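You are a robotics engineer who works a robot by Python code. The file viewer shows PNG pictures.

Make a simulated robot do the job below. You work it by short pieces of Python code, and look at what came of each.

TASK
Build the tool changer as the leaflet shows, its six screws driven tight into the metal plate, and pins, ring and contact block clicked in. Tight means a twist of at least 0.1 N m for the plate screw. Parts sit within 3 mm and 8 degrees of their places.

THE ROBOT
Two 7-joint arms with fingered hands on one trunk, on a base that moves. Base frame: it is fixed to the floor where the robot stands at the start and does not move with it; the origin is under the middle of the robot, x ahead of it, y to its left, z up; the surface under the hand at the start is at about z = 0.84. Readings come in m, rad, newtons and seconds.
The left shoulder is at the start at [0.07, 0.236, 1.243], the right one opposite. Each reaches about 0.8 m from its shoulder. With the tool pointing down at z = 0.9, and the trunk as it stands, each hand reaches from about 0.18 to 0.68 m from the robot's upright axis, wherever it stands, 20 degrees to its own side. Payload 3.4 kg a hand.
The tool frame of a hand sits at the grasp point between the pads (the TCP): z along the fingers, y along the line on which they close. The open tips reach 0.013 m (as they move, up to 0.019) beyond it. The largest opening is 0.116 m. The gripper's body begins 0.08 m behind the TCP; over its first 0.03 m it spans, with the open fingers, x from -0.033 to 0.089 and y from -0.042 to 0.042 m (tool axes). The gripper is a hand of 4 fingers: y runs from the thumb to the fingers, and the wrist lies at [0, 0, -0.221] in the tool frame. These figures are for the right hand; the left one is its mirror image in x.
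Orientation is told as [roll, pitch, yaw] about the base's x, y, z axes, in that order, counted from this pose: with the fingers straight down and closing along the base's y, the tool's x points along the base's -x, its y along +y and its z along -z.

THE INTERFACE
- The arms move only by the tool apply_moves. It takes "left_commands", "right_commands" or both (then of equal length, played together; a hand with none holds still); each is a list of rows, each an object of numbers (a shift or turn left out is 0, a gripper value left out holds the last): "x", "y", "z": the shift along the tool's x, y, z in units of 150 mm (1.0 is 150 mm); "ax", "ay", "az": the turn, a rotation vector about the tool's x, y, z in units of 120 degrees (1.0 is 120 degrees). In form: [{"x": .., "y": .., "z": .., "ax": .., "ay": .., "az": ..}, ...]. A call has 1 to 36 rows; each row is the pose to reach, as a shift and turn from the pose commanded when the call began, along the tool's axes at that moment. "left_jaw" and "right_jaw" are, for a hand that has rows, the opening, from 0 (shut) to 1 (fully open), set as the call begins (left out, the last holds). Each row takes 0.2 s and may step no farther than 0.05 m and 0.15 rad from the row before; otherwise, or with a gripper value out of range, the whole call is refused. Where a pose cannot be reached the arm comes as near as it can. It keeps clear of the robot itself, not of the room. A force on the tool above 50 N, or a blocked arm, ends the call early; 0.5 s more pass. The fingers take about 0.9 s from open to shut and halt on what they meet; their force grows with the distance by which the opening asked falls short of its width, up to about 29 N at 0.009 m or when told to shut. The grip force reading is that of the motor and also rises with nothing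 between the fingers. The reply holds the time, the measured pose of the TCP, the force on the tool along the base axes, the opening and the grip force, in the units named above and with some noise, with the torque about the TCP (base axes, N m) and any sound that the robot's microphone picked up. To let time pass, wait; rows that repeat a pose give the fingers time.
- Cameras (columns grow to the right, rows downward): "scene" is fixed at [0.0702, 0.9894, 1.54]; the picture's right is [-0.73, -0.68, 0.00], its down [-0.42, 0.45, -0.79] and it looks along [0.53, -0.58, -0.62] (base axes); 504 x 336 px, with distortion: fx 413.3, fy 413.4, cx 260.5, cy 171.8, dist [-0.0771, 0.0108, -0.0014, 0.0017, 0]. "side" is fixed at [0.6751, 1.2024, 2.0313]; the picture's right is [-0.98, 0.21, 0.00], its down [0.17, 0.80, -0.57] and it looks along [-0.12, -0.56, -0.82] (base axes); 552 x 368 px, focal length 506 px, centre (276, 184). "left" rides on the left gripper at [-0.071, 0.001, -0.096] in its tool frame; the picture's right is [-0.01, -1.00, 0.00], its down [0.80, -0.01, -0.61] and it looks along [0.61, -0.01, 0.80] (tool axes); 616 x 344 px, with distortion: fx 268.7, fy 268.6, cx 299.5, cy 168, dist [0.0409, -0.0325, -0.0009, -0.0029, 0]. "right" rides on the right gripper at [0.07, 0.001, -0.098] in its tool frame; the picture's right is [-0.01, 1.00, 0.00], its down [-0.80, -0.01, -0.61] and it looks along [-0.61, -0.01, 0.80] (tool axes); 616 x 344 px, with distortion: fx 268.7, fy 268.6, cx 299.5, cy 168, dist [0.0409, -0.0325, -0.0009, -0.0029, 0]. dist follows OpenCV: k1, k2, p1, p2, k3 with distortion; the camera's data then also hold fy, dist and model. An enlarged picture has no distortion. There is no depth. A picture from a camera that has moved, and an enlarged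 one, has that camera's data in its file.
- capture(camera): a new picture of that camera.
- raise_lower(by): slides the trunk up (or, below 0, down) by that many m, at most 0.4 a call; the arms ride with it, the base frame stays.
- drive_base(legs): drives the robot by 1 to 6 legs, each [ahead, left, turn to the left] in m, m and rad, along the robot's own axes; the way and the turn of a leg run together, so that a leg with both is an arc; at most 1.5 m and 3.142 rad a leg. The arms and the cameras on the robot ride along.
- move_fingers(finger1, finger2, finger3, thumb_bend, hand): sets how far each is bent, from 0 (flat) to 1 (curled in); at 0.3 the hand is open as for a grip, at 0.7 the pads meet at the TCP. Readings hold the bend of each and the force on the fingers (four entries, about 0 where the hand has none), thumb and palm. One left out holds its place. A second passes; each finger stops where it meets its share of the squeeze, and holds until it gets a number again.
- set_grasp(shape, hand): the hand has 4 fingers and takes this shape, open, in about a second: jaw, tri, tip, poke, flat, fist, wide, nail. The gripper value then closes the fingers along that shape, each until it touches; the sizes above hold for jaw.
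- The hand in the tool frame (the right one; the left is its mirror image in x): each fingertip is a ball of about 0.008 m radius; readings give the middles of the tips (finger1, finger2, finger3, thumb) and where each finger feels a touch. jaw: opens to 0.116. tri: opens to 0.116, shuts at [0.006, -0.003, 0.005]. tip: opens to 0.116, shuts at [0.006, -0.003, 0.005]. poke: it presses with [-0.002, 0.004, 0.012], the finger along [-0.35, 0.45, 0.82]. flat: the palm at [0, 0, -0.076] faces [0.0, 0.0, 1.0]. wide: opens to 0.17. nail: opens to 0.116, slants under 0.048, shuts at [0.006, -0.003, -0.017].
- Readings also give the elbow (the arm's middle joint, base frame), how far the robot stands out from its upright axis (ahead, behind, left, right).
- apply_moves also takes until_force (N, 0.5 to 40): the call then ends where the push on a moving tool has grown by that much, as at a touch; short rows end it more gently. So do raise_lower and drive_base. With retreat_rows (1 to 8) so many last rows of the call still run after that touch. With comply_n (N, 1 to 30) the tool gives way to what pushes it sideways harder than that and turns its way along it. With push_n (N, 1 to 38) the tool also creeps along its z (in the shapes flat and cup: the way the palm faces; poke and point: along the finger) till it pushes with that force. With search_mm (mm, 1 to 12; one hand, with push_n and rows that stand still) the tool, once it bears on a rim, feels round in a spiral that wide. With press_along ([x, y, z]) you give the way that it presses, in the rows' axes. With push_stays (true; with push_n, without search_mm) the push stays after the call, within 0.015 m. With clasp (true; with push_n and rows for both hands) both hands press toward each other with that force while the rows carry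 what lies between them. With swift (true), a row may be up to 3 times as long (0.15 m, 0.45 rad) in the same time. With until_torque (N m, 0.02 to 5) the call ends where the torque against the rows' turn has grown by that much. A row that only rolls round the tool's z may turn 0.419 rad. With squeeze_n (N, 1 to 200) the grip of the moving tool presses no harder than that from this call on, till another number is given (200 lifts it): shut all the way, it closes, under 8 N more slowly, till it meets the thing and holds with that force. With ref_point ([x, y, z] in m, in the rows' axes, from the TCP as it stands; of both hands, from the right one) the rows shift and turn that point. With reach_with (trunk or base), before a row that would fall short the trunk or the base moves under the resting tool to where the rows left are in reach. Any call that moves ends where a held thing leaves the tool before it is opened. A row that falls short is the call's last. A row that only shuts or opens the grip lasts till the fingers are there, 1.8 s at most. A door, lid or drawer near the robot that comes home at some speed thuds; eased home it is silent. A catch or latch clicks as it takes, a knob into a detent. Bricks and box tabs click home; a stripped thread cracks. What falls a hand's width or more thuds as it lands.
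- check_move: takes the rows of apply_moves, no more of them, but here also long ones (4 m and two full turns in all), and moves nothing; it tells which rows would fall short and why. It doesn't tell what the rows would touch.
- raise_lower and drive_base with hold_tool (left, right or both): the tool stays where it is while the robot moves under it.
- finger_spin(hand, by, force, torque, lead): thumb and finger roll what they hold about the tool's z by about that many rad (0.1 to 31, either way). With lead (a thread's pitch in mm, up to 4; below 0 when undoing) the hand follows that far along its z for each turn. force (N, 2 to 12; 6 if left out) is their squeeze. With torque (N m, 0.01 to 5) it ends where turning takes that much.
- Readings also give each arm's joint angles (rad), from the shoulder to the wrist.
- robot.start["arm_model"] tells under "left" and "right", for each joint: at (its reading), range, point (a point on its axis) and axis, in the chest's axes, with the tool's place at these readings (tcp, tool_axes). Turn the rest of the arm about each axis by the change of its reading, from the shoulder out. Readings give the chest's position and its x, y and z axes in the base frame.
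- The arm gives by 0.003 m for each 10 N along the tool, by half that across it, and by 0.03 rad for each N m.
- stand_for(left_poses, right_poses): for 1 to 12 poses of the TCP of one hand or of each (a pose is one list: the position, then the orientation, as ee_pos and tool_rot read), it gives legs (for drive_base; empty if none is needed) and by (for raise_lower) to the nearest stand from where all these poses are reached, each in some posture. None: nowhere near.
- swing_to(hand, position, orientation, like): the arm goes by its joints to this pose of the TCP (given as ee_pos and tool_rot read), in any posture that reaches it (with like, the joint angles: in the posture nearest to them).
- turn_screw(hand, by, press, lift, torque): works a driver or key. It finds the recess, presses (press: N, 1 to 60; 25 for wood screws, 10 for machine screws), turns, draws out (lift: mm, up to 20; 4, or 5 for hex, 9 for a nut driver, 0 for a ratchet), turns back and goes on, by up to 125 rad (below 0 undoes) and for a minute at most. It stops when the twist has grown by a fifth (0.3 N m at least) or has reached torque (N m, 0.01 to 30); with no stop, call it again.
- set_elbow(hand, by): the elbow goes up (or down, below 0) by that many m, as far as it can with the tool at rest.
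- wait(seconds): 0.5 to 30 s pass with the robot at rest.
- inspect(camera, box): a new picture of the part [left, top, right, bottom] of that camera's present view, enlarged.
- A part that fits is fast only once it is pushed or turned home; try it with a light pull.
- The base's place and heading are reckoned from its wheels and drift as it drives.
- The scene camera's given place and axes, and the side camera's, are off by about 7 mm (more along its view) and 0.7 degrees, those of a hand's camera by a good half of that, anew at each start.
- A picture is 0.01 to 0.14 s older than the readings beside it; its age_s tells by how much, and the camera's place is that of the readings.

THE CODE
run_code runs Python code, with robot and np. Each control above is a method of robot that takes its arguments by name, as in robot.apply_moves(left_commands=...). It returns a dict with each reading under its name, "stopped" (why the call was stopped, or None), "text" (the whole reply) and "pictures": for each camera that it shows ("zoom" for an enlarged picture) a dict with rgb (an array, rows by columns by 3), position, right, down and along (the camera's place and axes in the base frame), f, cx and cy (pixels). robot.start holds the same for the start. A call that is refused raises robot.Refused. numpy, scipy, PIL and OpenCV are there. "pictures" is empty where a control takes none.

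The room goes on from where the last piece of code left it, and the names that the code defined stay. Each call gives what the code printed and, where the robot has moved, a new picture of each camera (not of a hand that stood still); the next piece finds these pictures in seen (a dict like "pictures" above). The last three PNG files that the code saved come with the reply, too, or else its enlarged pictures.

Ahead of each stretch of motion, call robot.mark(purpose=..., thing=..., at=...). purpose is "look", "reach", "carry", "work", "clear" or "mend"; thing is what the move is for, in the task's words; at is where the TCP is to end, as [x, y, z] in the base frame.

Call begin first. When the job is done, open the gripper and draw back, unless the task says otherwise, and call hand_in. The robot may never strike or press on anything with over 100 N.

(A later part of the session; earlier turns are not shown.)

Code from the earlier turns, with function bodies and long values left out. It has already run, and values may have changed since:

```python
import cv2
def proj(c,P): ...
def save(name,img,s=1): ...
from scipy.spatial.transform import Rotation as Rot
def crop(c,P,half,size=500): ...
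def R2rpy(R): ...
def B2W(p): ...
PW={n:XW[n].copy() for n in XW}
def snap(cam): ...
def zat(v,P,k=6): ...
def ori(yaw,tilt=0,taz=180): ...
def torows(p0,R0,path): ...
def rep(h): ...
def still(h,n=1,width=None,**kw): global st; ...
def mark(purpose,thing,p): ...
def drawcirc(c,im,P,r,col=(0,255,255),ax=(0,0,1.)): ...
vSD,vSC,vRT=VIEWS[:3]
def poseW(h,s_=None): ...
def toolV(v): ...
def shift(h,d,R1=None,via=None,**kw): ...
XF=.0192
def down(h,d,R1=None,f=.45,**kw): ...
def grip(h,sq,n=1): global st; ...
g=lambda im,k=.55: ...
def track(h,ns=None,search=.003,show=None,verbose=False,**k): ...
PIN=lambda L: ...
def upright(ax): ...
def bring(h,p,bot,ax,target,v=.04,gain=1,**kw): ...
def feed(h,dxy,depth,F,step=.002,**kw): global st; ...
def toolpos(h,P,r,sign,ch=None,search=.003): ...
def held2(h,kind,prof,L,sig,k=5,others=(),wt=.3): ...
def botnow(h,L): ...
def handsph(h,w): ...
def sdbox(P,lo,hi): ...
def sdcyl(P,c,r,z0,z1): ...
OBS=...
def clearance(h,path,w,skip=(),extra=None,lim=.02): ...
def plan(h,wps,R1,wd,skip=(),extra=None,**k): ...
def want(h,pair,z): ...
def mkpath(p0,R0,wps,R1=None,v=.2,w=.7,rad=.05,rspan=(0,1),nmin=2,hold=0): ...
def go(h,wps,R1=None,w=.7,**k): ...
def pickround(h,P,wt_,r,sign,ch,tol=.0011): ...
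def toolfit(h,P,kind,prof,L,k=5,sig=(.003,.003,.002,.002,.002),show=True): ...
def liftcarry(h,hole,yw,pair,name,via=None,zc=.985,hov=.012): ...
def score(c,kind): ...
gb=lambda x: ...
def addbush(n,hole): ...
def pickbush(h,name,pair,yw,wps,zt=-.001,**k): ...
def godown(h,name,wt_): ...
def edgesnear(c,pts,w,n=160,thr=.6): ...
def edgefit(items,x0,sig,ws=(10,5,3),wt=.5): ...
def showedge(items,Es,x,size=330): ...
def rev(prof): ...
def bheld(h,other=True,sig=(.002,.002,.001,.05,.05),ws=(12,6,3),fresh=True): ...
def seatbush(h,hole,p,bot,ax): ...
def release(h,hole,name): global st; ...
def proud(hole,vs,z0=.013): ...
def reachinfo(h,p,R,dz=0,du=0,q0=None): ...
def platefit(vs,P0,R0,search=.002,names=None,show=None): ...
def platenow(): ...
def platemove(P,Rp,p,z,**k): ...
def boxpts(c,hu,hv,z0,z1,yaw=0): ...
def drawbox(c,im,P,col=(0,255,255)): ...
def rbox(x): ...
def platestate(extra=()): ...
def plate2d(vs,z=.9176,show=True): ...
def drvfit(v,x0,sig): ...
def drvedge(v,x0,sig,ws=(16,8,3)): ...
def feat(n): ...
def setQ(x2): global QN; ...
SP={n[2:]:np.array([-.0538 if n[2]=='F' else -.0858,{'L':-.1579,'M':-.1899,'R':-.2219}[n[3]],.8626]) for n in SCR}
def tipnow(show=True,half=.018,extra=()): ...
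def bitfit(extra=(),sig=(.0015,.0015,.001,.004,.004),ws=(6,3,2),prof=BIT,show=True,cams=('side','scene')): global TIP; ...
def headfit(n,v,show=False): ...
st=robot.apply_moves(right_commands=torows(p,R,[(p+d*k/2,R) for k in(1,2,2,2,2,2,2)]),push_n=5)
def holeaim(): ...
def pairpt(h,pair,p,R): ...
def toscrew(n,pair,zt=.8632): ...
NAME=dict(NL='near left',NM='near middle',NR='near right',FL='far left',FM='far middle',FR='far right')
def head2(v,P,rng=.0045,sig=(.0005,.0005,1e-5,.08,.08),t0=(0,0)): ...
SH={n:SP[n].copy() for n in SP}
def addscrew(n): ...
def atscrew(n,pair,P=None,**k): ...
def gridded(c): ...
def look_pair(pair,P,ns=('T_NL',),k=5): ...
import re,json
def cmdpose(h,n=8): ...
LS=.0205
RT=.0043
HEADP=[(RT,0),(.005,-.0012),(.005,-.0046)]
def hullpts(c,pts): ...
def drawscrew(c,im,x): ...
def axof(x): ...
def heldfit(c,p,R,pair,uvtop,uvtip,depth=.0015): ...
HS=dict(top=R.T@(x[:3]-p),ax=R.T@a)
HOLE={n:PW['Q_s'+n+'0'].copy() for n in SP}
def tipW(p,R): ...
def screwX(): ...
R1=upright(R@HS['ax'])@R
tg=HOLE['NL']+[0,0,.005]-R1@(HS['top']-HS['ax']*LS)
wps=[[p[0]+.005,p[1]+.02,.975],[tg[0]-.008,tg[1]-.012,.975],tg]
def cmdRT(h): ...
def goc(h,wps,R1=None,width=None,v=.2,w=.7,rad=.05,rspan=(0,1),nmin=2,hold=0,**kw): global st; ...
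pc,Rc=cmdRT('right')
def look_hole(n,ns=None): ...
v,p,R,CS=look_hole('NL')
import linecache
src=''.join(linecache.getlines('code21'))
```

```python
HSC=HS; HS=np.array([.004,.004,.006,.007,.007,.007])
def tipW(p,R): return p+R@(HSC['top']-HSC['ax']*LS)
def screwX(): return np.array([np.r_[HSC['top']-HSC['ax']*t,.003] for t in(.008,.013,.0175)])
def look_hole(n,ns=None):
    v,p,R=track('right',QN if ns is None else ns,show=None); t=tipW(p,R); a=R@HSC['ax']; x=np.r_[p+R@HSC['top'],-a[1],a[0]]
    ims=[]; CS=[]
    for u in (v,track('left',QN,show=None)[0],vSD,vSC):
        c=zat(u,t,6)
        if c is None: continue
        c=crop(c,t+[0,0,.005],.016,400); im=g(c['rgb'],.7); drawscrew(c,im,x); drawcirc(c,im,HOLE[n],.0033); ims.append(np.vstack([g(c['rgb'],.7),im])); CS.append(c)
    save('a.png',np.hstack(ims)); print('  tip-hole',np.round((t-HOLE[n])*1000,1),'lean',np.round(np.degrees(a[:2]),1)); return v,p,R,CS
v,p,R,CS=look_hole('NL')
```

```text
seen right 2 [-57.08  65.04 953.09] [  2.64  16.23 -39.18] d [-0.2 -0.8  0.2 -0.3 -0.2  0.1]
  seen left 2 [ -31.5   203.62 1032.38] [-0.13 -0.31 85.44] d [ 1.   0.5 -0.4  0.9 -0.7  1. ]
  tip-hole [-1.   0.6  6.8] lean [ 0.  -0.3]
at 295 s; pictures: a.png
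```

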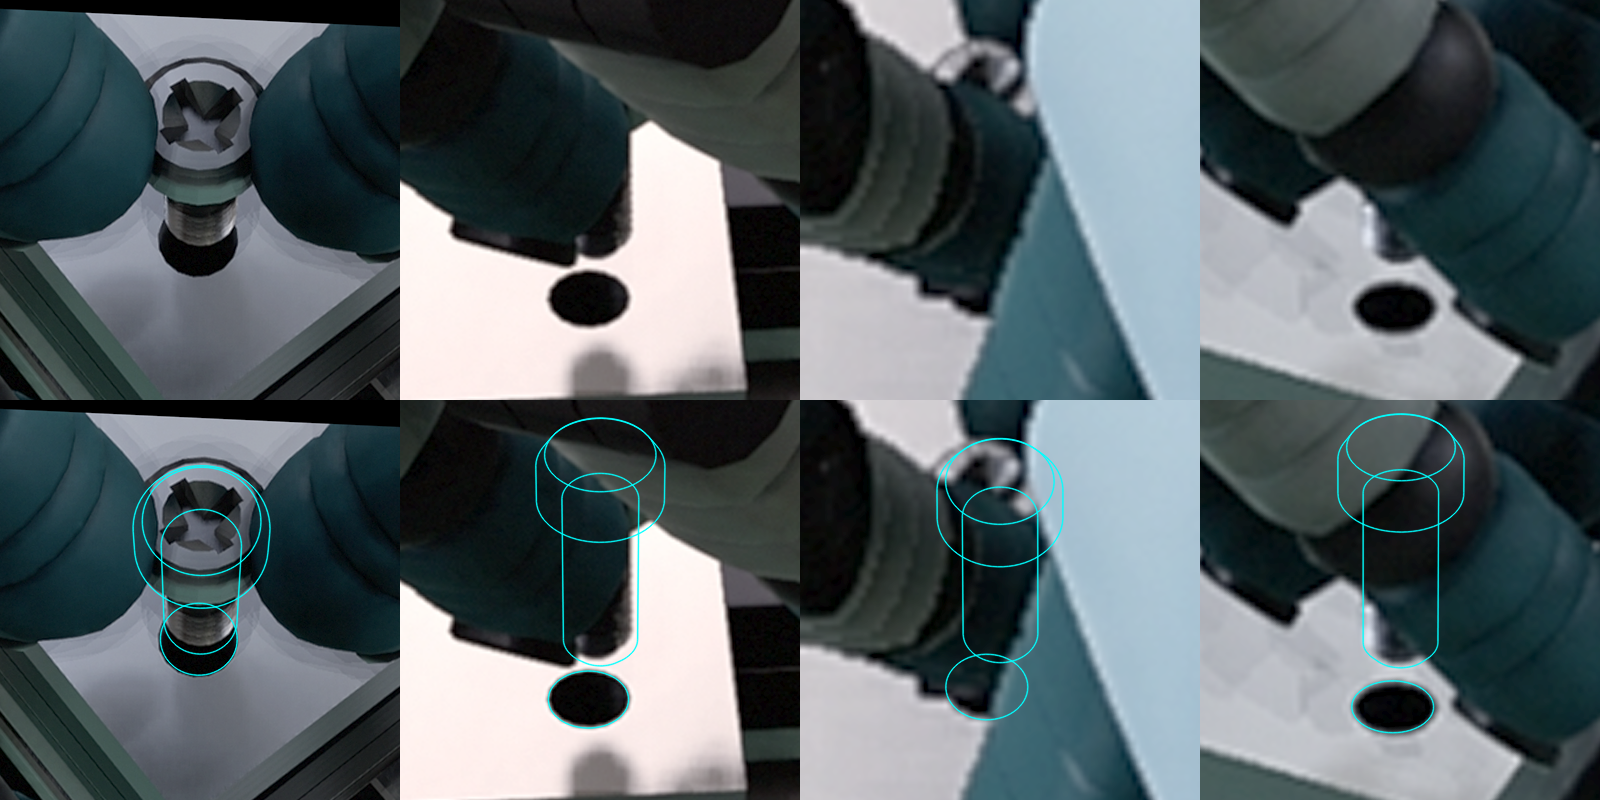

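```python
HSC['top']=HSC['top']+R.T@np.array([.0002,-.0007,.0002])
d=HOLE['NL']+[0,0,.0015]-tipW(p,R); print(d); mark('carry','screw near left',p+d)
down('right',d,None,v=.02,nmin=3)
v,p,R,CS=look_hole('NL')
```

```text
[ 0.0008  0.0001 -0.0055]
right t 296.2 W [-58.   65.4 946.6] rpy [  2.55  16.36 -39.16] F [0.6 0.4 0.6] T [-0.02  0.03  0.03] w 0.0003 ff [0.1, 3.2, 3.2, 0.0, 0.0, 0.0] stop None
   tips [[18.8, 7.3, 5.1], [-19.0, 12.5, 5.0], [-19.2, -11.3, 4.3], [18.7, -5.5, 4.1]] q [0.67, 0.398, -1.356, 1.688, 0.997, -1.36, 0.297] elbow [-0.14 -0.26  1.21] chest z 1.4073
   > right_touch: [-, [-0.0191, 0.0059, 0.0054], [-0.0193, -0.0049, 0.0052], -]
   > right joints allow a turn about the tool's z of: [3.316, -3.491]
   > stops so far: 1, the hardest at 62 N
  seen right 2 [-56.56  64.54 946.79] [  2.55  16.36 -39.17] d [ 1.5 -0.5  0.2 -0.  -0.  -0. ]
  seen left 1 [ -31.81  203.61 1032.54] [-0.1  -0.32 85.47] d [ 0.6  0.4 -0.2  0.9 -0.3  1.8]
  tip-hole [-0.3 -0.6  0.6] lean [ 0.2 -0.3]
at 296 s; pictures: scene, right, side, a.png
```

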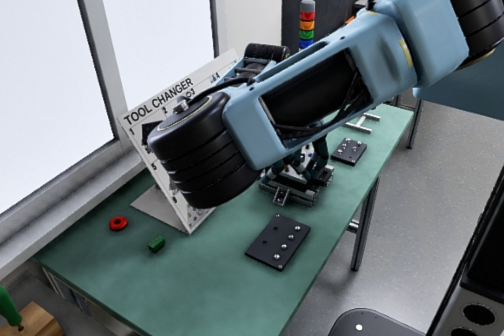

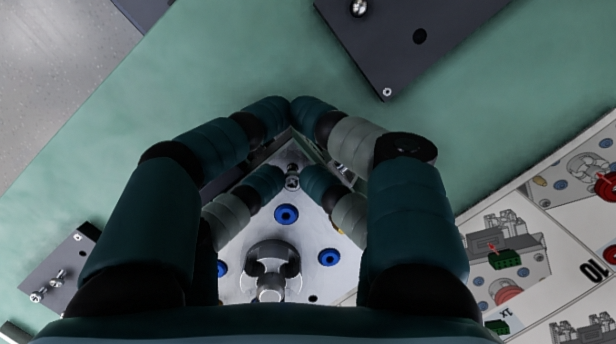

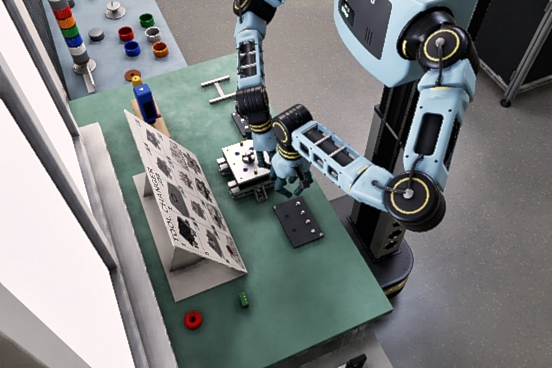

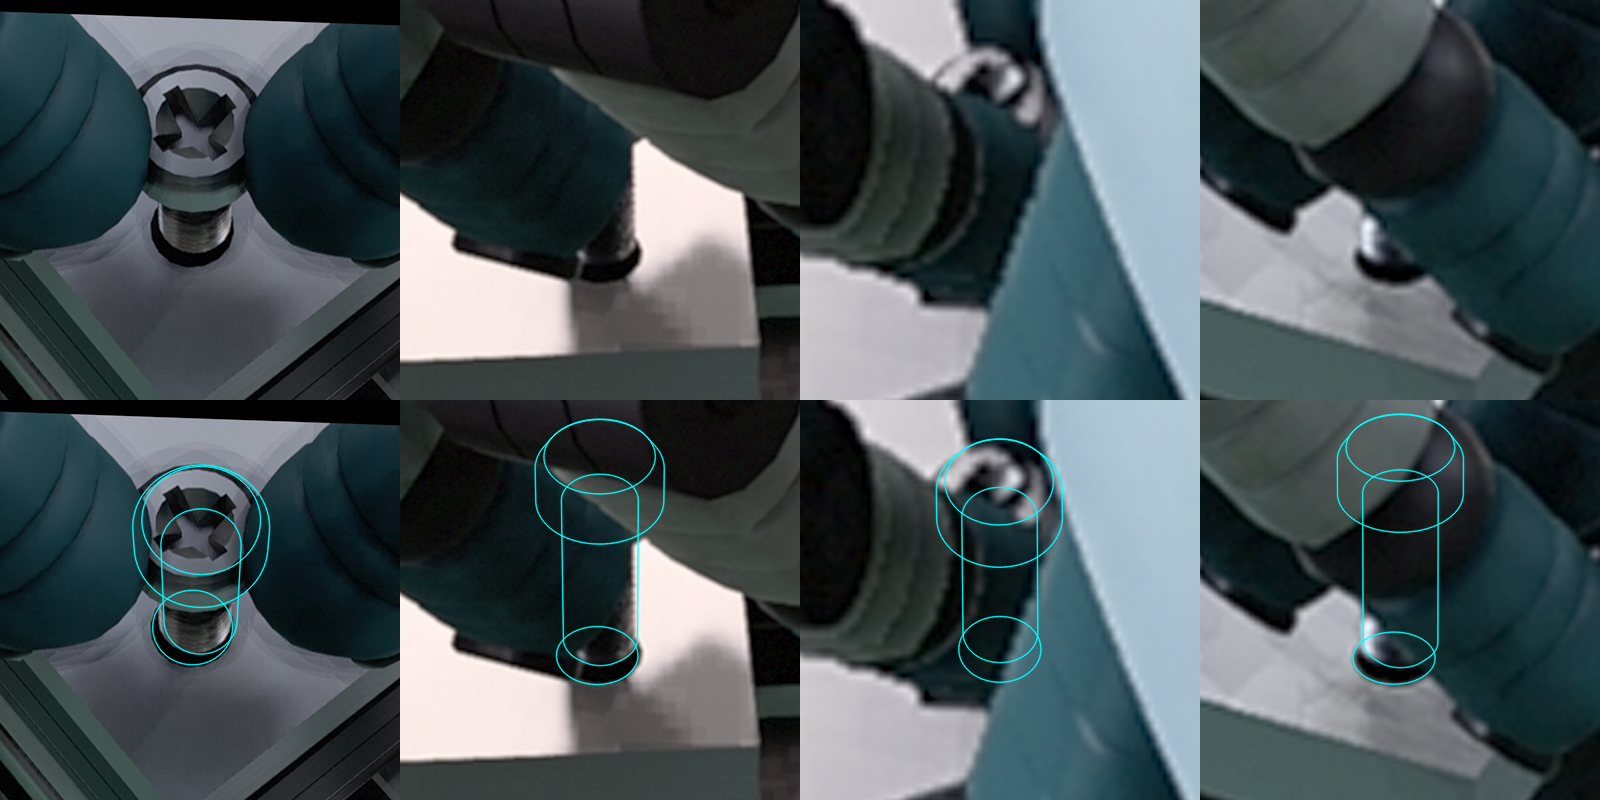

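```python
mark('carry','screw near left',p+[.0003,0,-.008])
feed('right',[.0003,.0001],.008,2.0)
v,p,R,CS=look_hole('NL')
```

```text
right t 297.6 W [-55.2  65.  937.9] rpy [  2.68  16.36 -39.11] F [-0.1 -0.1 -0. ] T [ 0.06 -0.02  0.02] w 0.0003 ff [0.1, 3.3, 3.3, 0.0, 0.1, 0.1] stop None
   tips [[18.8, 7.3, 5.1], [-19.0, 12.5, 5.0], [-19.2, -11.3, 4.3], [18.7, -5.5, 4.1]] q [0.665, 0.391, -1.358, 1.658, 0.993, -1.342, 0.279] elbow [-0.14 -0.26  1.2 ] chest z 1.4073
   > right_touch: [-, [-0.0182, 0.0063, 0.0049], [-0.019, -0.0045, 0.005], -]
   > right joints allow a turn about the tool's z of: [3.316, -3.491]
   > stops so far: 1, the hardest at 62 N
  seen right 0 [-55.22  65.   937.91] [  2.68  16.36 -39.11] d [0. 0. 0. 0. 0. 0.]
  seen left 1 [ -31.84  203.53 1032.63] [-0.1  -0.32 85.46] d [ 0.6  0.4 -0.2  0.9 -0.3  1.7]
  tip-hole [ 1.1 -0.1 -8.3] lean [ 0.1 -0.4]
at 298 s; pictures: scene, right, side, a.png
```

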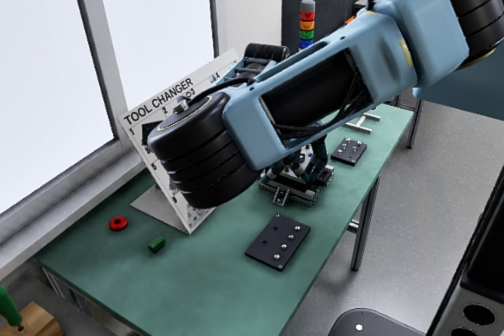

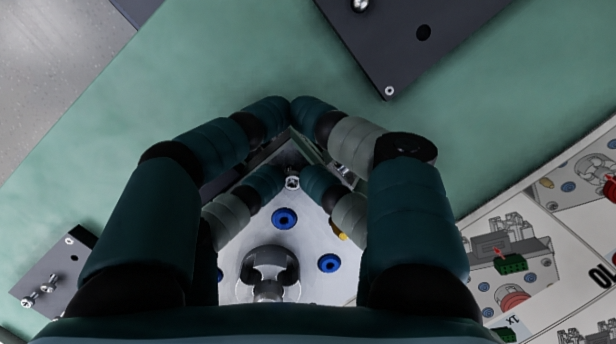

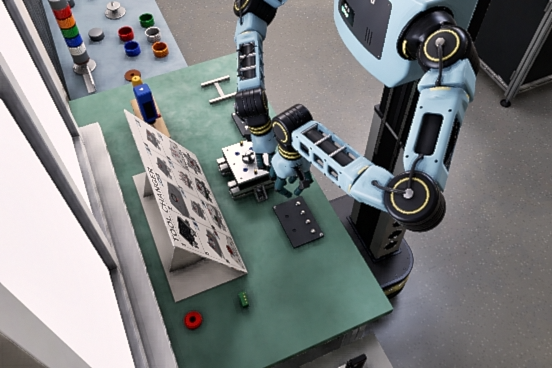

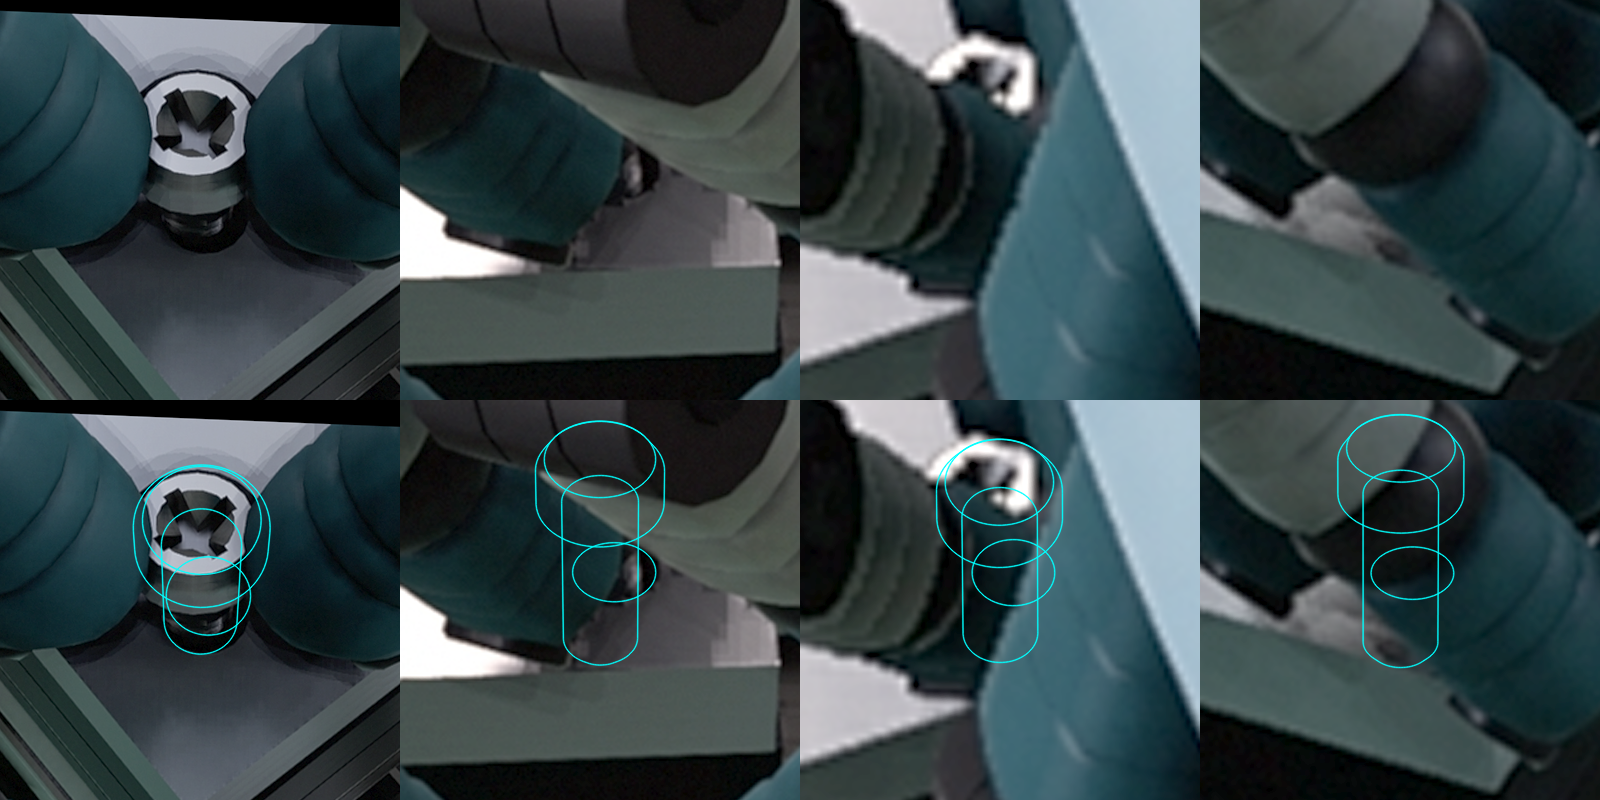

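```python
def placed(n):
    if 'Q_s'+n+'0' in QN: QN.remove('Q_s'+n+'0')
    OBS['p'+n]=lambda P,n=n:sdcyl(P,HOLE[n],.006,.917,.929)
placed('NL')
def grasp_tcp(n,pair,yaw,z=.8632): return np.r_[SH[n][:2],z]-ori(yaw)@want('right',pair,.0045)
def next_screw(n,pair,yaw,prev):
    p,R=poseW('right'); tg=grasp_tcp(n,pair,yaw)+[0,0,.018]; R1=ori(yaw)
    up=p+[0,0,.04]; mid=np.r_[tg[:2]+(p-tg)[:2]*.2,up[2]-.008]
    plan('right',[up,mid,tg],R1,.02,rad=.035,rspan=(.1,.8),skip=('p'+prev,'fixture')); return [up,mid,tg],R1
wps,R1=next_screw('FR','cam',-40,'NL')
```

```text
clearance {'rod': (19.2, 0.29, 4), 'pinL': (17.9, 0.0, -6), 'stray': (19.9, 1.0, 4), 'bNL': (17.9, 0.0, 4), 'sFR': (14.1, 1.0, 4), 'sNR': (18.7, 1.0, 4), 'sFM': (16.5, 1.0, 4), 'plate': (1.5, 0.0, 4)}
   12 rows every row is in reach
at 298 s; pictures: scene, side
```

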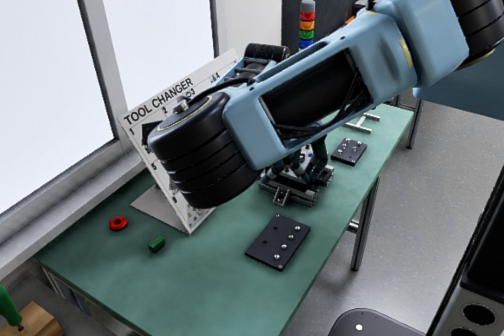

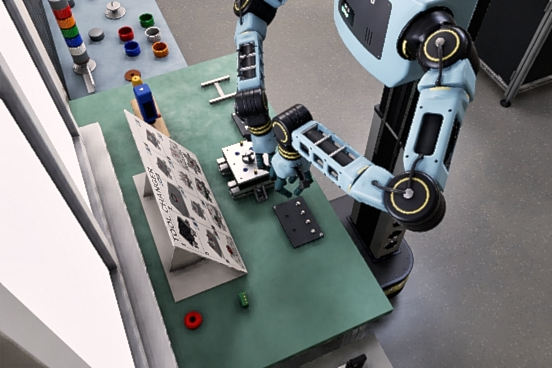

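```python
mark('clear','screw near left',wps[0]); still('right',1,width=.020)
mark('reach','screw far right',wps[-1]); goc('right',wps,R1,rad=.035,rspan=(.1,.8))
def look_set(ns):
    vl=track('left',QN,show=None)[0]; rows=[]
    for n in ns:
        ims=[]
        for u in (vl,vSD,vSC):
            P=HOLE[n]+[0,0,.006]; c=crop(zat(u,P,6),P,.012,240); im=g(c['rgb'],.7); x=np.r_[HOLE[n]+[0,0,.0102],0,0]
            for pr in([(RT,0)],HEADP): cv2.polylines(im,[np.round(hullpts(c,rev(pr)(x))*16).astype(np.int32)],True,(0,255,255),1,cv2.LINE_AA,4)
            ims+=[g(c['rgb'],.7),im]
        rows.append(np.hstack(ims))
    save('b.png',np.vstack(rows)); return vl
vl=look_set(['NL'])
v,p,R=track('right',['T_FR','T_NL'],show=None)
ims=[]
for n in ['FR','FM','NM','NR']:
    try: x,im=head2(v,SH[n]); ims.append(im)
    except Exception as e: print(n,e)
save('a.png',np.hstack(ims))
```

```text
right t 298.5 W [-55.2  64.9 937.9] rpy [  2.66  16.33 -39.14] F [-0.7  0.6  0.8] T [ 0.02 -0.03 -0.03] w 0.0195 ff [0.0, 0.0, 0.3, 0.0, 0.0, 0.1] stop None
   tips [[19.1, 18.3, 3.6], [-18.3, 18.1, 5.2], [-18.8, -18.6, 5.6], [18.9, -18.5, 4.4]] q [0.665, 0.391, -1.358, 1.658, 0.991, -1.344, 0.279] elbow [-0.14 -0.26  1.2 ] chest z 1.4073
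   > left_mean force: [-0.04, 0.28, -0.09]
   > right_mean force: [0.02, -0.14, 0.11]
   > right joints allow a turn about the tool's z of: [3.316, -3.491]
   > stops so far: 1, the hardest at 62 N
right t 302.1 W [ -38.  -233.4  885.8] rpy [  0.17   0.23 -39.78] F [ 0.8 -0.8  0.5] T [-0.02  0.05  0.01] w 0.0199 ff [0.0, 0.0, 0.1, 0.1, 0.0, 0.0] stop None
   tips [[19.1, 18.3, 3.6], [-18.3, 18.1, 5.2], [-18.8, -18.6, 5.6], [18.9, -18.5, 4.4]] q [0.536, 1.079, -1.333, 1.794, 0.904, -1.031, -0.047] elbow [-0.23 -0.41  1.28] chest z 1.4076
   > right joints allow a turn about the tool's z of: [4.189, -3.142]
   > stops so far: 1, the hardest at 62 N
   aim [ -38.8 -233.9  885.7]
  seen left 3 [ -31.31  202.66 1031.8 ] [-0.1  -0.24 85.34] d [ 0.1 -0.1  0.6 -1.1 -0.6  0.3]
  seen right 1 [ -38.01 -233.62  885.9 ] [  0.17   0.23 -39.78] d [ 0.1 -0.2  0.1 -0.1 -0.   0. ]
  head [ -53.65 -222.15  862.6 ] lean [-1.7 -1.4] [81, 44]
  head [ -52.84 -190.46  862.6 ] lean [ 4.2 -5.7] [32, 54]
NM 'NoneType' object is not subscriptable
  head [ -86.22 -222.2   862.6 ] lean [2.6 4.3] [106, 26]
at 302 s; pictures: scene, right, side, b.png, a.png
```

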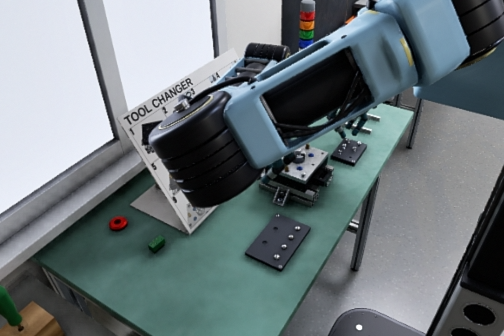

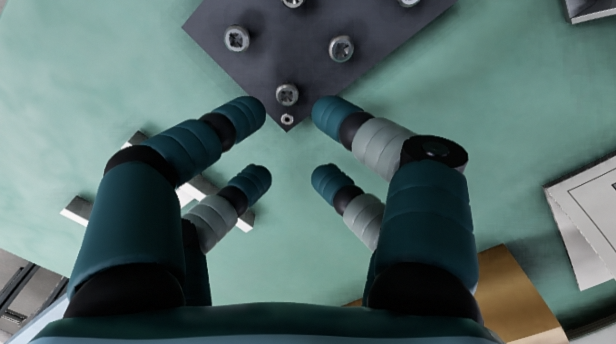

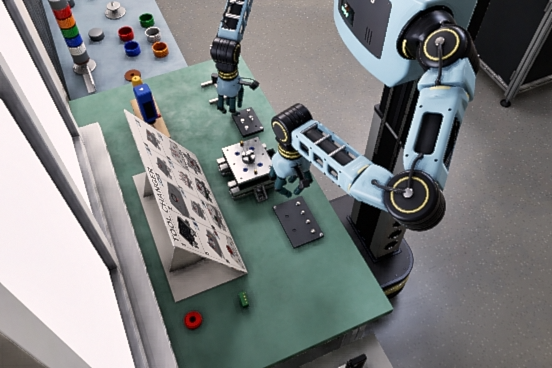

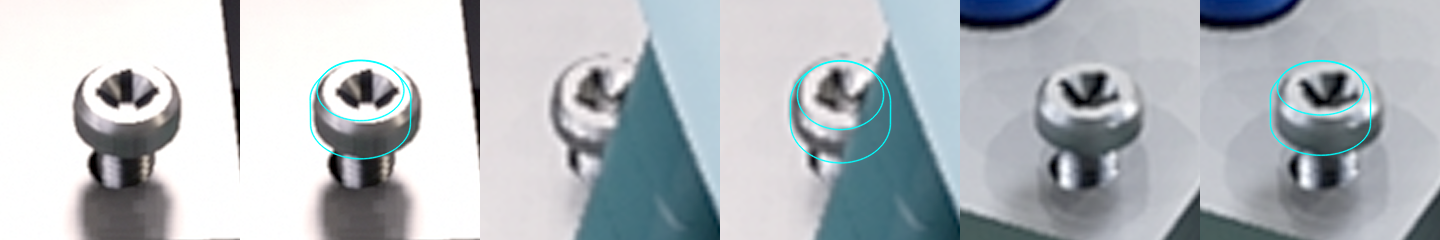

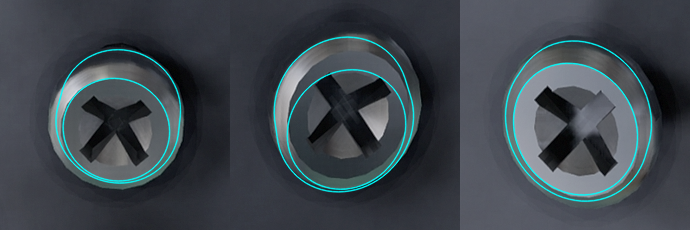

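```python
RT=.0044; HEADP=[(RT,0),(.00525,-.0012),(.00525,-.0046)]
def pinch(pair,p,R):
    T=np.array(st['right_fingertips']); m=(T[[1,2]] if pair=='far' else T[[0,3]]).mean(0); return p+R@np.array([XF*(1 if pair=='cam' else -1),0,m[2]])
def descend(n,pair,v,H,z=.8673):
    p,R=toolV(v); d=np.r_[(H-pinch(pair,p,R))[:2],z-p[2]]; print('  shift',np.round(d*1000,1))
    mark('reach','screw '+NAME[n],p+d); down('right',d,None,v=.04,nmin=4,f=.35)
def check_head(n,pair,**k):
    v,p,R=track('right',['T_FR','T_NL'],show=None); x,im=head2(v,SH[n],**k); pp=pinch(pair,p,R); e=x[:3]-pp
    print('  head-pinch W',np.round(e*1000,1),'tool',np.round(R.T@e*1000,1)); c=zat(v,pp,5); a=g(c['rgb'],.7)
    cv2.drawMarker(a,tuple(np.round(proj(c,pp)).astype(int).tolist()),(255,0,255),cv2.MARKER_CROSS,15,1); cv2.drawMarker(a,tuple(np.round(proj(c,x[:3])).astype(int).tolist()),(0,255,0),cv2.MARKER_TILTED_CROSS,11,1)
    b=np.zeros((a.shape[0],230,3),np.uint8); b[:im.shape[0],:im.shape[1]]=im; save('a.png',np.hstack([a,b])); return v,x,R.T@e
x,_=head2(v,SH['FR']); descend('FR','cam',v,x[:3]); v,x,e=check_head('FR','cam')
```

```text
head [ -53.59 -222.28  862.6 ] lean [-4. -1.] [110, 57]
  shift [ -0.8  -1.  -18.6]
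right t 303.3 W [ -39.9 -235.3  867.2] rpy [  0.     0.2  -39.76] F [-0.5 -0.1  0.8] T [0.02 0.04 0.01] w 0.02 ff [0.1, 0.1, 0.1, 0.0, 1.0, 0.0] stop None
   tips [[19.1, 18.3, 3.6], [-18.3, 18.1, 5.2], [-18.8, -18.6, 5.6], [18.9, -18.5, 4.4]] q [0.515, 1.044, -1.342, 1.731, 0.887, -0.995, -0.059] elbow [-0.23 -0.4   1.27] chest z 1.4076
   > right_touch: [-, -, -, [0.0152, -0.0183, 0.0144]]
   > right joints allow a turn about the tool's z of: [4.189, -3.142]
   > stops so far: 1, the hardest at 62 N
  seen right 1 [ -39.59 -235.01  867.17] [  0.     0.2  -39.75] d [ 0.2  0.3  0.   0.  -0.  -0. ]
  head [ -53.54 -222.41  862.6 ] lean [-2.7 -1.5] [110, 72]
  head-pinch W [ 0.8  0.3 -0.6] tool [-0.4  0.8  0.6]
at 303 s; pictures: scene, right, side, a.png
```

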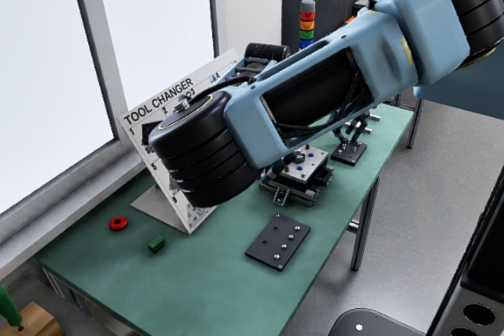

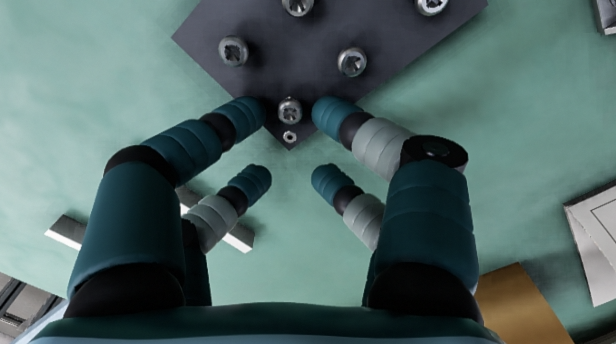

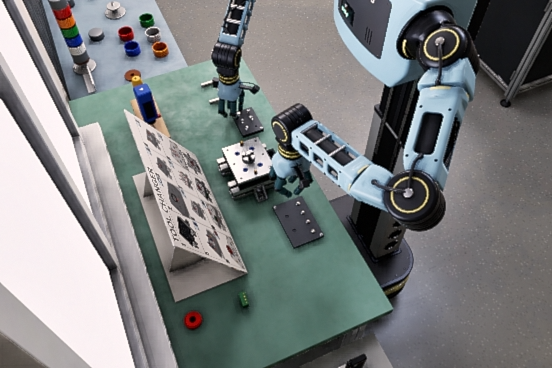

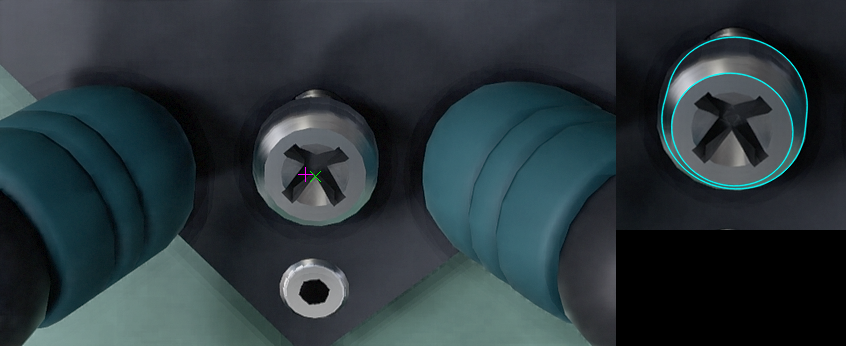

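```python
grip('right',3)
def see_pinch(pair,k=5):
    v=snap('right'); p,R=toolV(v); pp=pinch(pair,p,R); c=zat(v,pp,k); a=g(c['rgb'],.7)
    cv2.drawMarker(a,tuple(np.round(proj(c,pp)).astype(int).tolist()),(255,0,255),cv2.MARKER_CROSS,15,1); save('a.png',a); return v,p,R,c
v,p,R,c=see_pinch('cam')
```

```text
right t 304.7 W [ -39.8 -234.9  867.4] rpy [  0.05   0.24 -39.74] F [-0.7 -0.5  1.9] T [ 0.03 -0.01  0.03] w 0.0038 ff [4.5, 0.0, 0.1, 0.0, 3.6, 0.0] stop None
   tips [[19.2, 13.8, 4.3], [-18.8, 6.9, 3.8], [-18.9, -5.6, 3.3], [19.1, -9.4, 6.1]] q [0.517, 1.044, -1.342, 1.731, 0.888, -0.995, -0.059] elbow [-0.23 -0.4   1.27] chest z 1.4076
   > left_mean force: [-0.04, 0.04, 0.01]
   > right_mean force: [0.07, -0.36, 1.55]
   > right_touch: [[0.0187, 0.0089, 0.0078], -, -, [0.0194, -0.0042, 0.0047]]
   > right joints allow a turn about the tool's z of: [4.189, -3.142]
   > stops so far: 1, the hardest at 62 N
at 305 s; pictures: scene, right, side, a.png
```

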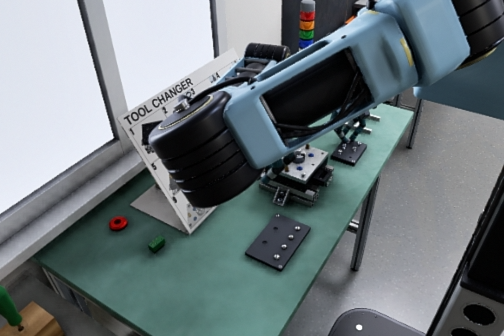

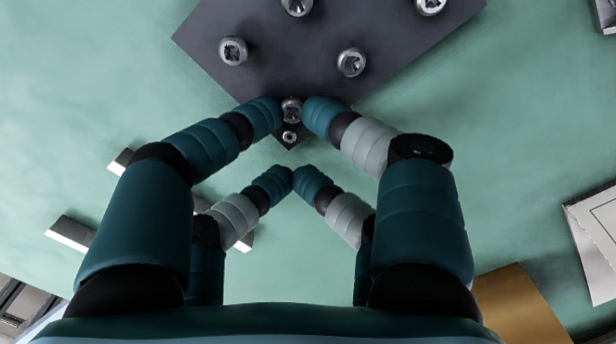

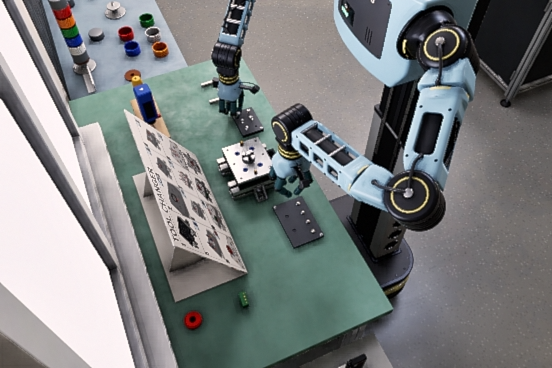

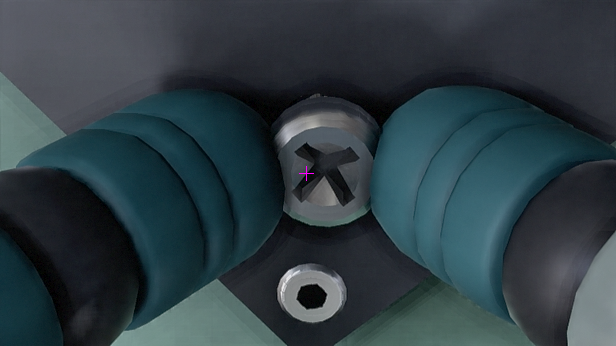

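```python
mark('carry','screw far right',p+[0,0,.02]); shift('right',[0,0,.02],None,v=.04,nmin=4)
OBS.pop('sFR',None)
v,p,R,c=see_pinch('cam',6)
```

```text
right t 306.1 W [ -38.8 -235.2  887.2] rpy [  0.13   0.22 -39.69] F [0.  0.2 0.4] T [ 0.    0.02 -0.01] w 0.0028 ff [3.2, 0.1, 0.1, 0.1, 3.3, 0.1] stop None
   tips [[19.2, 13.8, 4.3], [-18.8, 6.9, 3.8], [-18.9, -5.6, 3.3], [19.1, -9.4, 6.1]] q [0.529, 1.089, -1.326, 1.803, 0.904, -1.03, -0.051] elbow [-0.23 -0.41  1.28] chest z 1.4076
   > right_touch: [[0.0192, 0.0069, 0.0051], -, -, [0.0197, -0.0037, 0.0055]]
   > right joints allow a turn about the tool's z of: [4.189, -3.142]
   > stops so far: 1, the hardest at 62 N
at 306 s; pictures: scene, right, side, a.png
```

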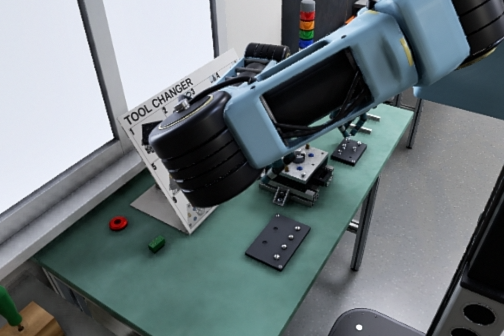

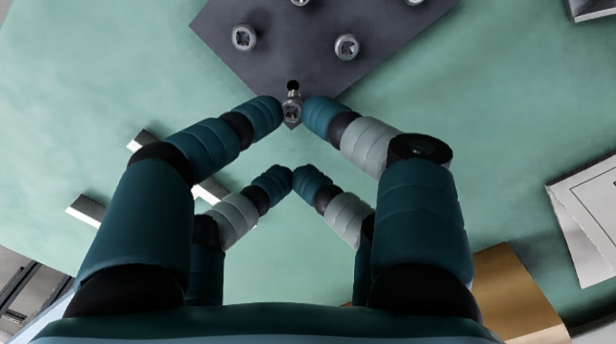

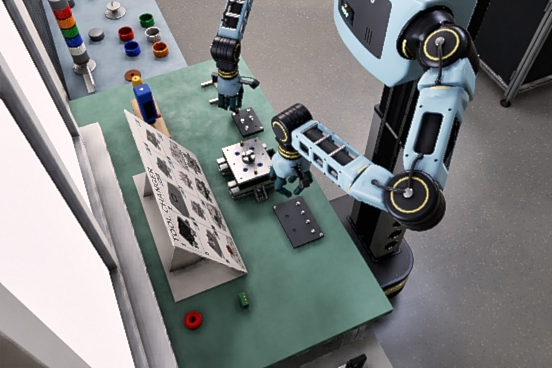

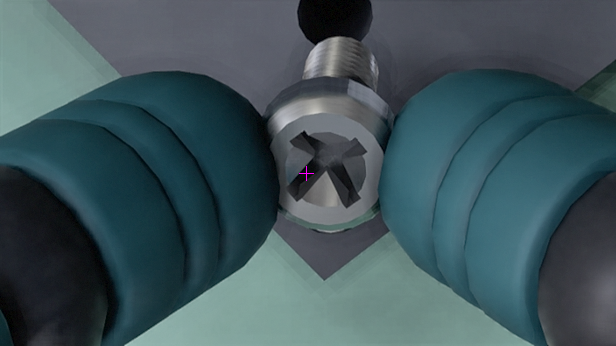

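```python
def autoheld(v,pair,uvtop=None,uvtip=None,depth=.001):
    """pose of the held screw: start from marked pixels (or the nominal pinch), refine on edges"""
    global HSC
    p,R=toolV(v); pp=pinch(pair,p,R); c=zat(v,pp,6); T=np.array(st['right_fingertips']); pin=p+R@(T[[1,2]] if pair=='far' else T[[0,3]]).mean(0); pin=pp+R[:,1]*((pin-pp)@R[:,1])
    x=heldfit(c,p,R,pair,uvtop,uvtip,depth); im=g(c['rgb'],.7); drawscrew(c,im,x); a=axof(x)
    HSC=dict(top=R.T@(x[:3]-p),ax=R.T@a); print('  top',np.round(HSC['top']*1000,1),'tip',np.round((HSC['top']-HSC['ax']*LS)*1000,1),'lean',round(np.degrees(np.arccos(a[2])),1)); save('b.png',im[:,150:470]); return p,R
def carry(n,p,R,h0=.004,zc=.972,go_=True):
    R1=upright(R@HSC['ax'])@R; tg=HOLE[n]+[0,0,h0]-R1@(HSC['top']-HSC['ax']*LS); d=(tg-p)[:2]; e=d/np.linalg.norm(d)
    wps=[np.r_[p[:2]+e*.02,zc],np.r_[tg[:2]-e*.012,zc],tg]
    plan('right',wps,R1,.008,extra=screwX(),rad=.035,rspan=(.05,.8),skip=('fixture','stray'))
    if go_: mark('carry','screw '+NAME[n],tg); goc('right',wps,R1,rad=.035,rspan=(.05,.8),v=.15)
p,R=autoheld(v,'cam',[326,168],[342,63]); carry('FR',p,R,go_=False)
```

```text
top [19.9  1.5  4.5] tip [19.5  2.3 25. ] lean 2.6
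  clearance {'plate': (4.0, 1.0, 22)}
   9 rows every row is in reach
at 306 s; pictures: scene, side, b.png
```

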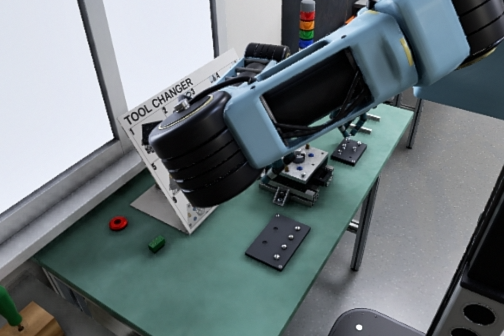

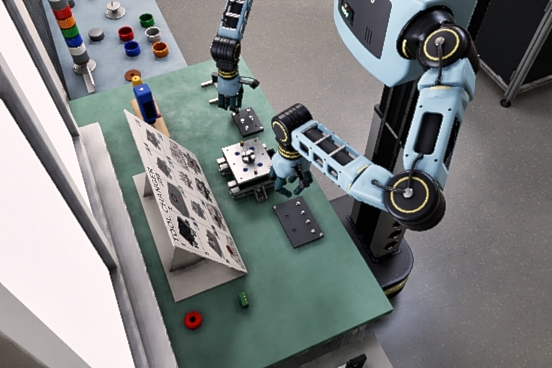

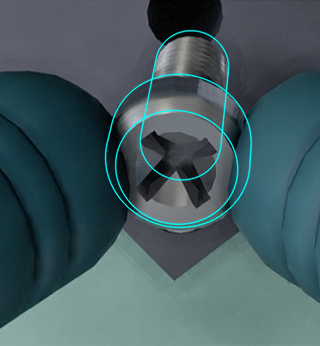

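```python
p,R=autoheld(v,'cam',[326,171],[341,68]); carry('FR',p,R,zc=.965)
v,p,R,CS=look_hole('FR')
```

```text
top [19.7  1.5  4.4] tip [19.1  2.2 24.9] lean 2.6
  clearance {'plate': (4.0, 1.0, 21)}
   9 rows every row is in reach
right t 308.7 W [ 56.4 -67.5 946.3] rpy [ -1.86   1.54 -39.73] F [-0.4 -0.7  0.1] T [-0.03 -0.   -0.  ] w 0.0025 ff [3.0, 0.1, 0.1, 0.0, 2.9, 0.0] stop None
   tips [[19.2, 13.8, 4.3], [-18.8, 6.9, 3.8], [-18.9, -5.6, 3.3], [19.1, -9.4, 6.1]] q [0.803, 0.543, -1.312, 1.548, 0.951, -1.421, 0.08] elbow [-0.13 -0.3   1.24] chest z 1.4072
   > right_touch: [[0.0203, 0.0072, 0.0062], -, -, [0.02, -0.0039, 0.0064]]
   > right joints allow a turn about the tool's z of: [3.665, -3.142]
   > stops so far: 1, the hardest at 62 N
   aim [ 57.2 -67.9 946. ]
  seen right 2 [ 57.2  -67.94 946.72] [ -1.85   1.54 -39.76] d [ 0.9 -0.2  0.4  0.1 -0.1 -0.4]
  seen left 3 [ -31.01  203.27 1032.38] [-0.08 -0.32 85.29] d [-0.6  0.7 -0.6  1.8  0.8 -0.5]
  tip-hole [0.1 0.  4.7] lean [-0.2 -0.1]
at 309 s; pictures: scene, right, side, b.png, a.png
```

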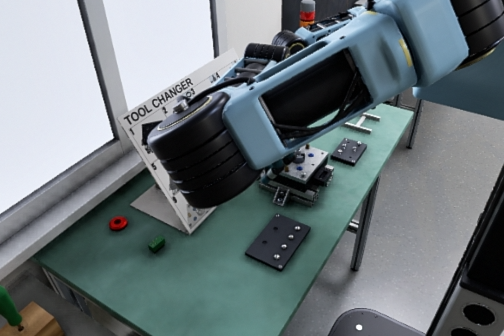

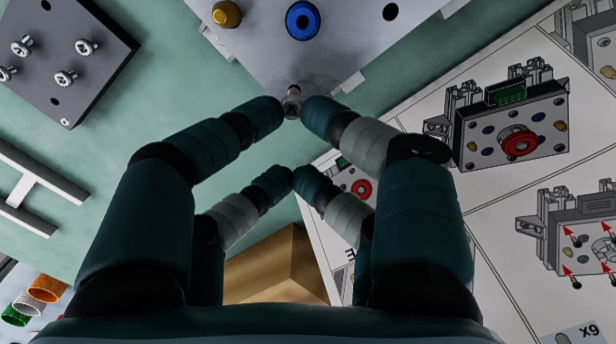

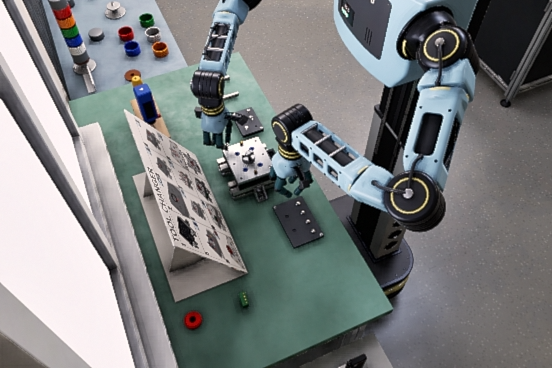

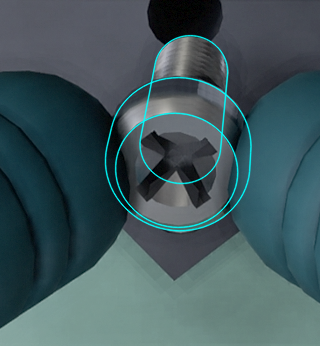

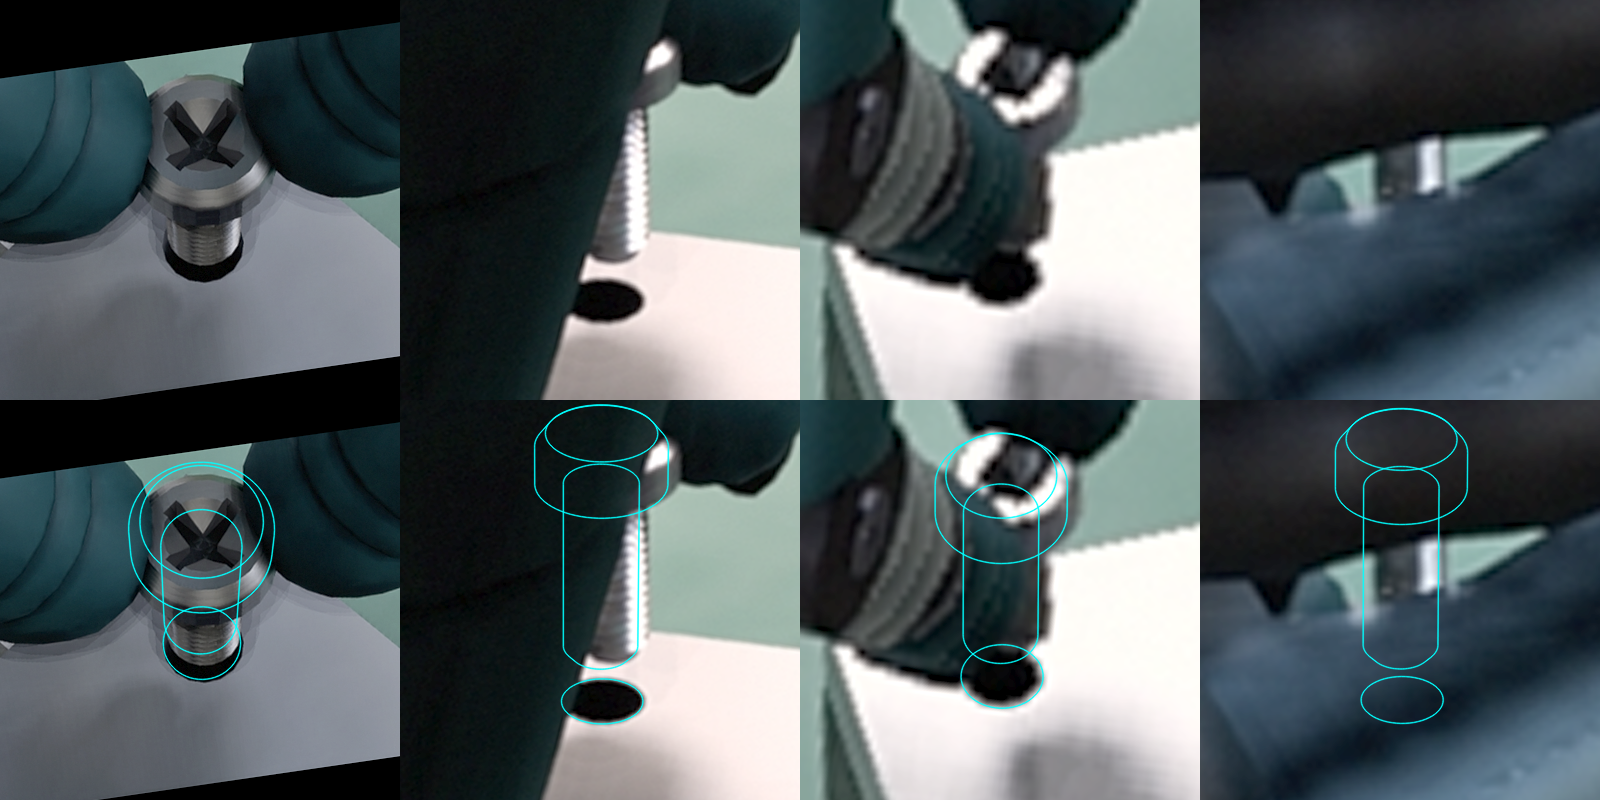

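```python
def insert(n,dxy,h,depth=.008,F=2.):
    global st
    p,R=poseW('right'); d=np.r_[dxy,0]; zs=[min(.0015,h*.3),h*.6]+list(np.linspace(h*.6,h+depth,4)[1:])
    mark('carry','screw '+NAME[n],p+d-[0,0,h+depth]); st=robot.apply_moves(right_commands=torows(p,R,[(p+d-[0,0,z],R) for z in zs]),until_force=F); rep('right')
insert('FR',[.0011,-.0007],.005)
v,p,R,CS=look_hole('FR')
```

```text
right t 310.2 W [ 58.4 -68.4 935.4] rpy [ -1.68   1.38 -39.75] F [ 0.8  0.2 -0.8] T [ 0.    0.01 -0.01] w 0.0025 ff [2.9, 0.1, 0.2, 0.0, 2.8, 0.1] stop None
   tips [[19.2, 13.8, 4.3], [-18.8, 6.9, 3.8], [-18.9, -5.6, 3.3], [19.1, -9.4, 6.1]] q [0.789, 0.529, -1.319, 1.508, 0.939, -1.391, 0.066] elbow [-0.13 -0.29  1.24] chest z 1.4072
   > right_touch: [[0.0209, 0.0075, 0.0061], -, -, [0.0199, -0.0039, 0.0062]]
   > right joints allow a turn about the tool's z of: [3.665, -3.142]
   > stops so far: 1, the hardest at 62 N
  seen right 1 [ 58.05 -68.42 935.33] [ -1.69   1.38 -39.73] d [-0.4 -0.1 -0.1 -0.1  0.   0.2]
  seen left 2 [ -30.94  203.   1032.23] [-0.08 -0.31 85.27] d [-0.5  0.4 -0.7  1.7  0.7 -0.8]
  tip-hole [ 1.1 -0.5 -6.8] lean [-0.4 -0.1]
at 310 s; pictures: scene, right, side, a.png
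```

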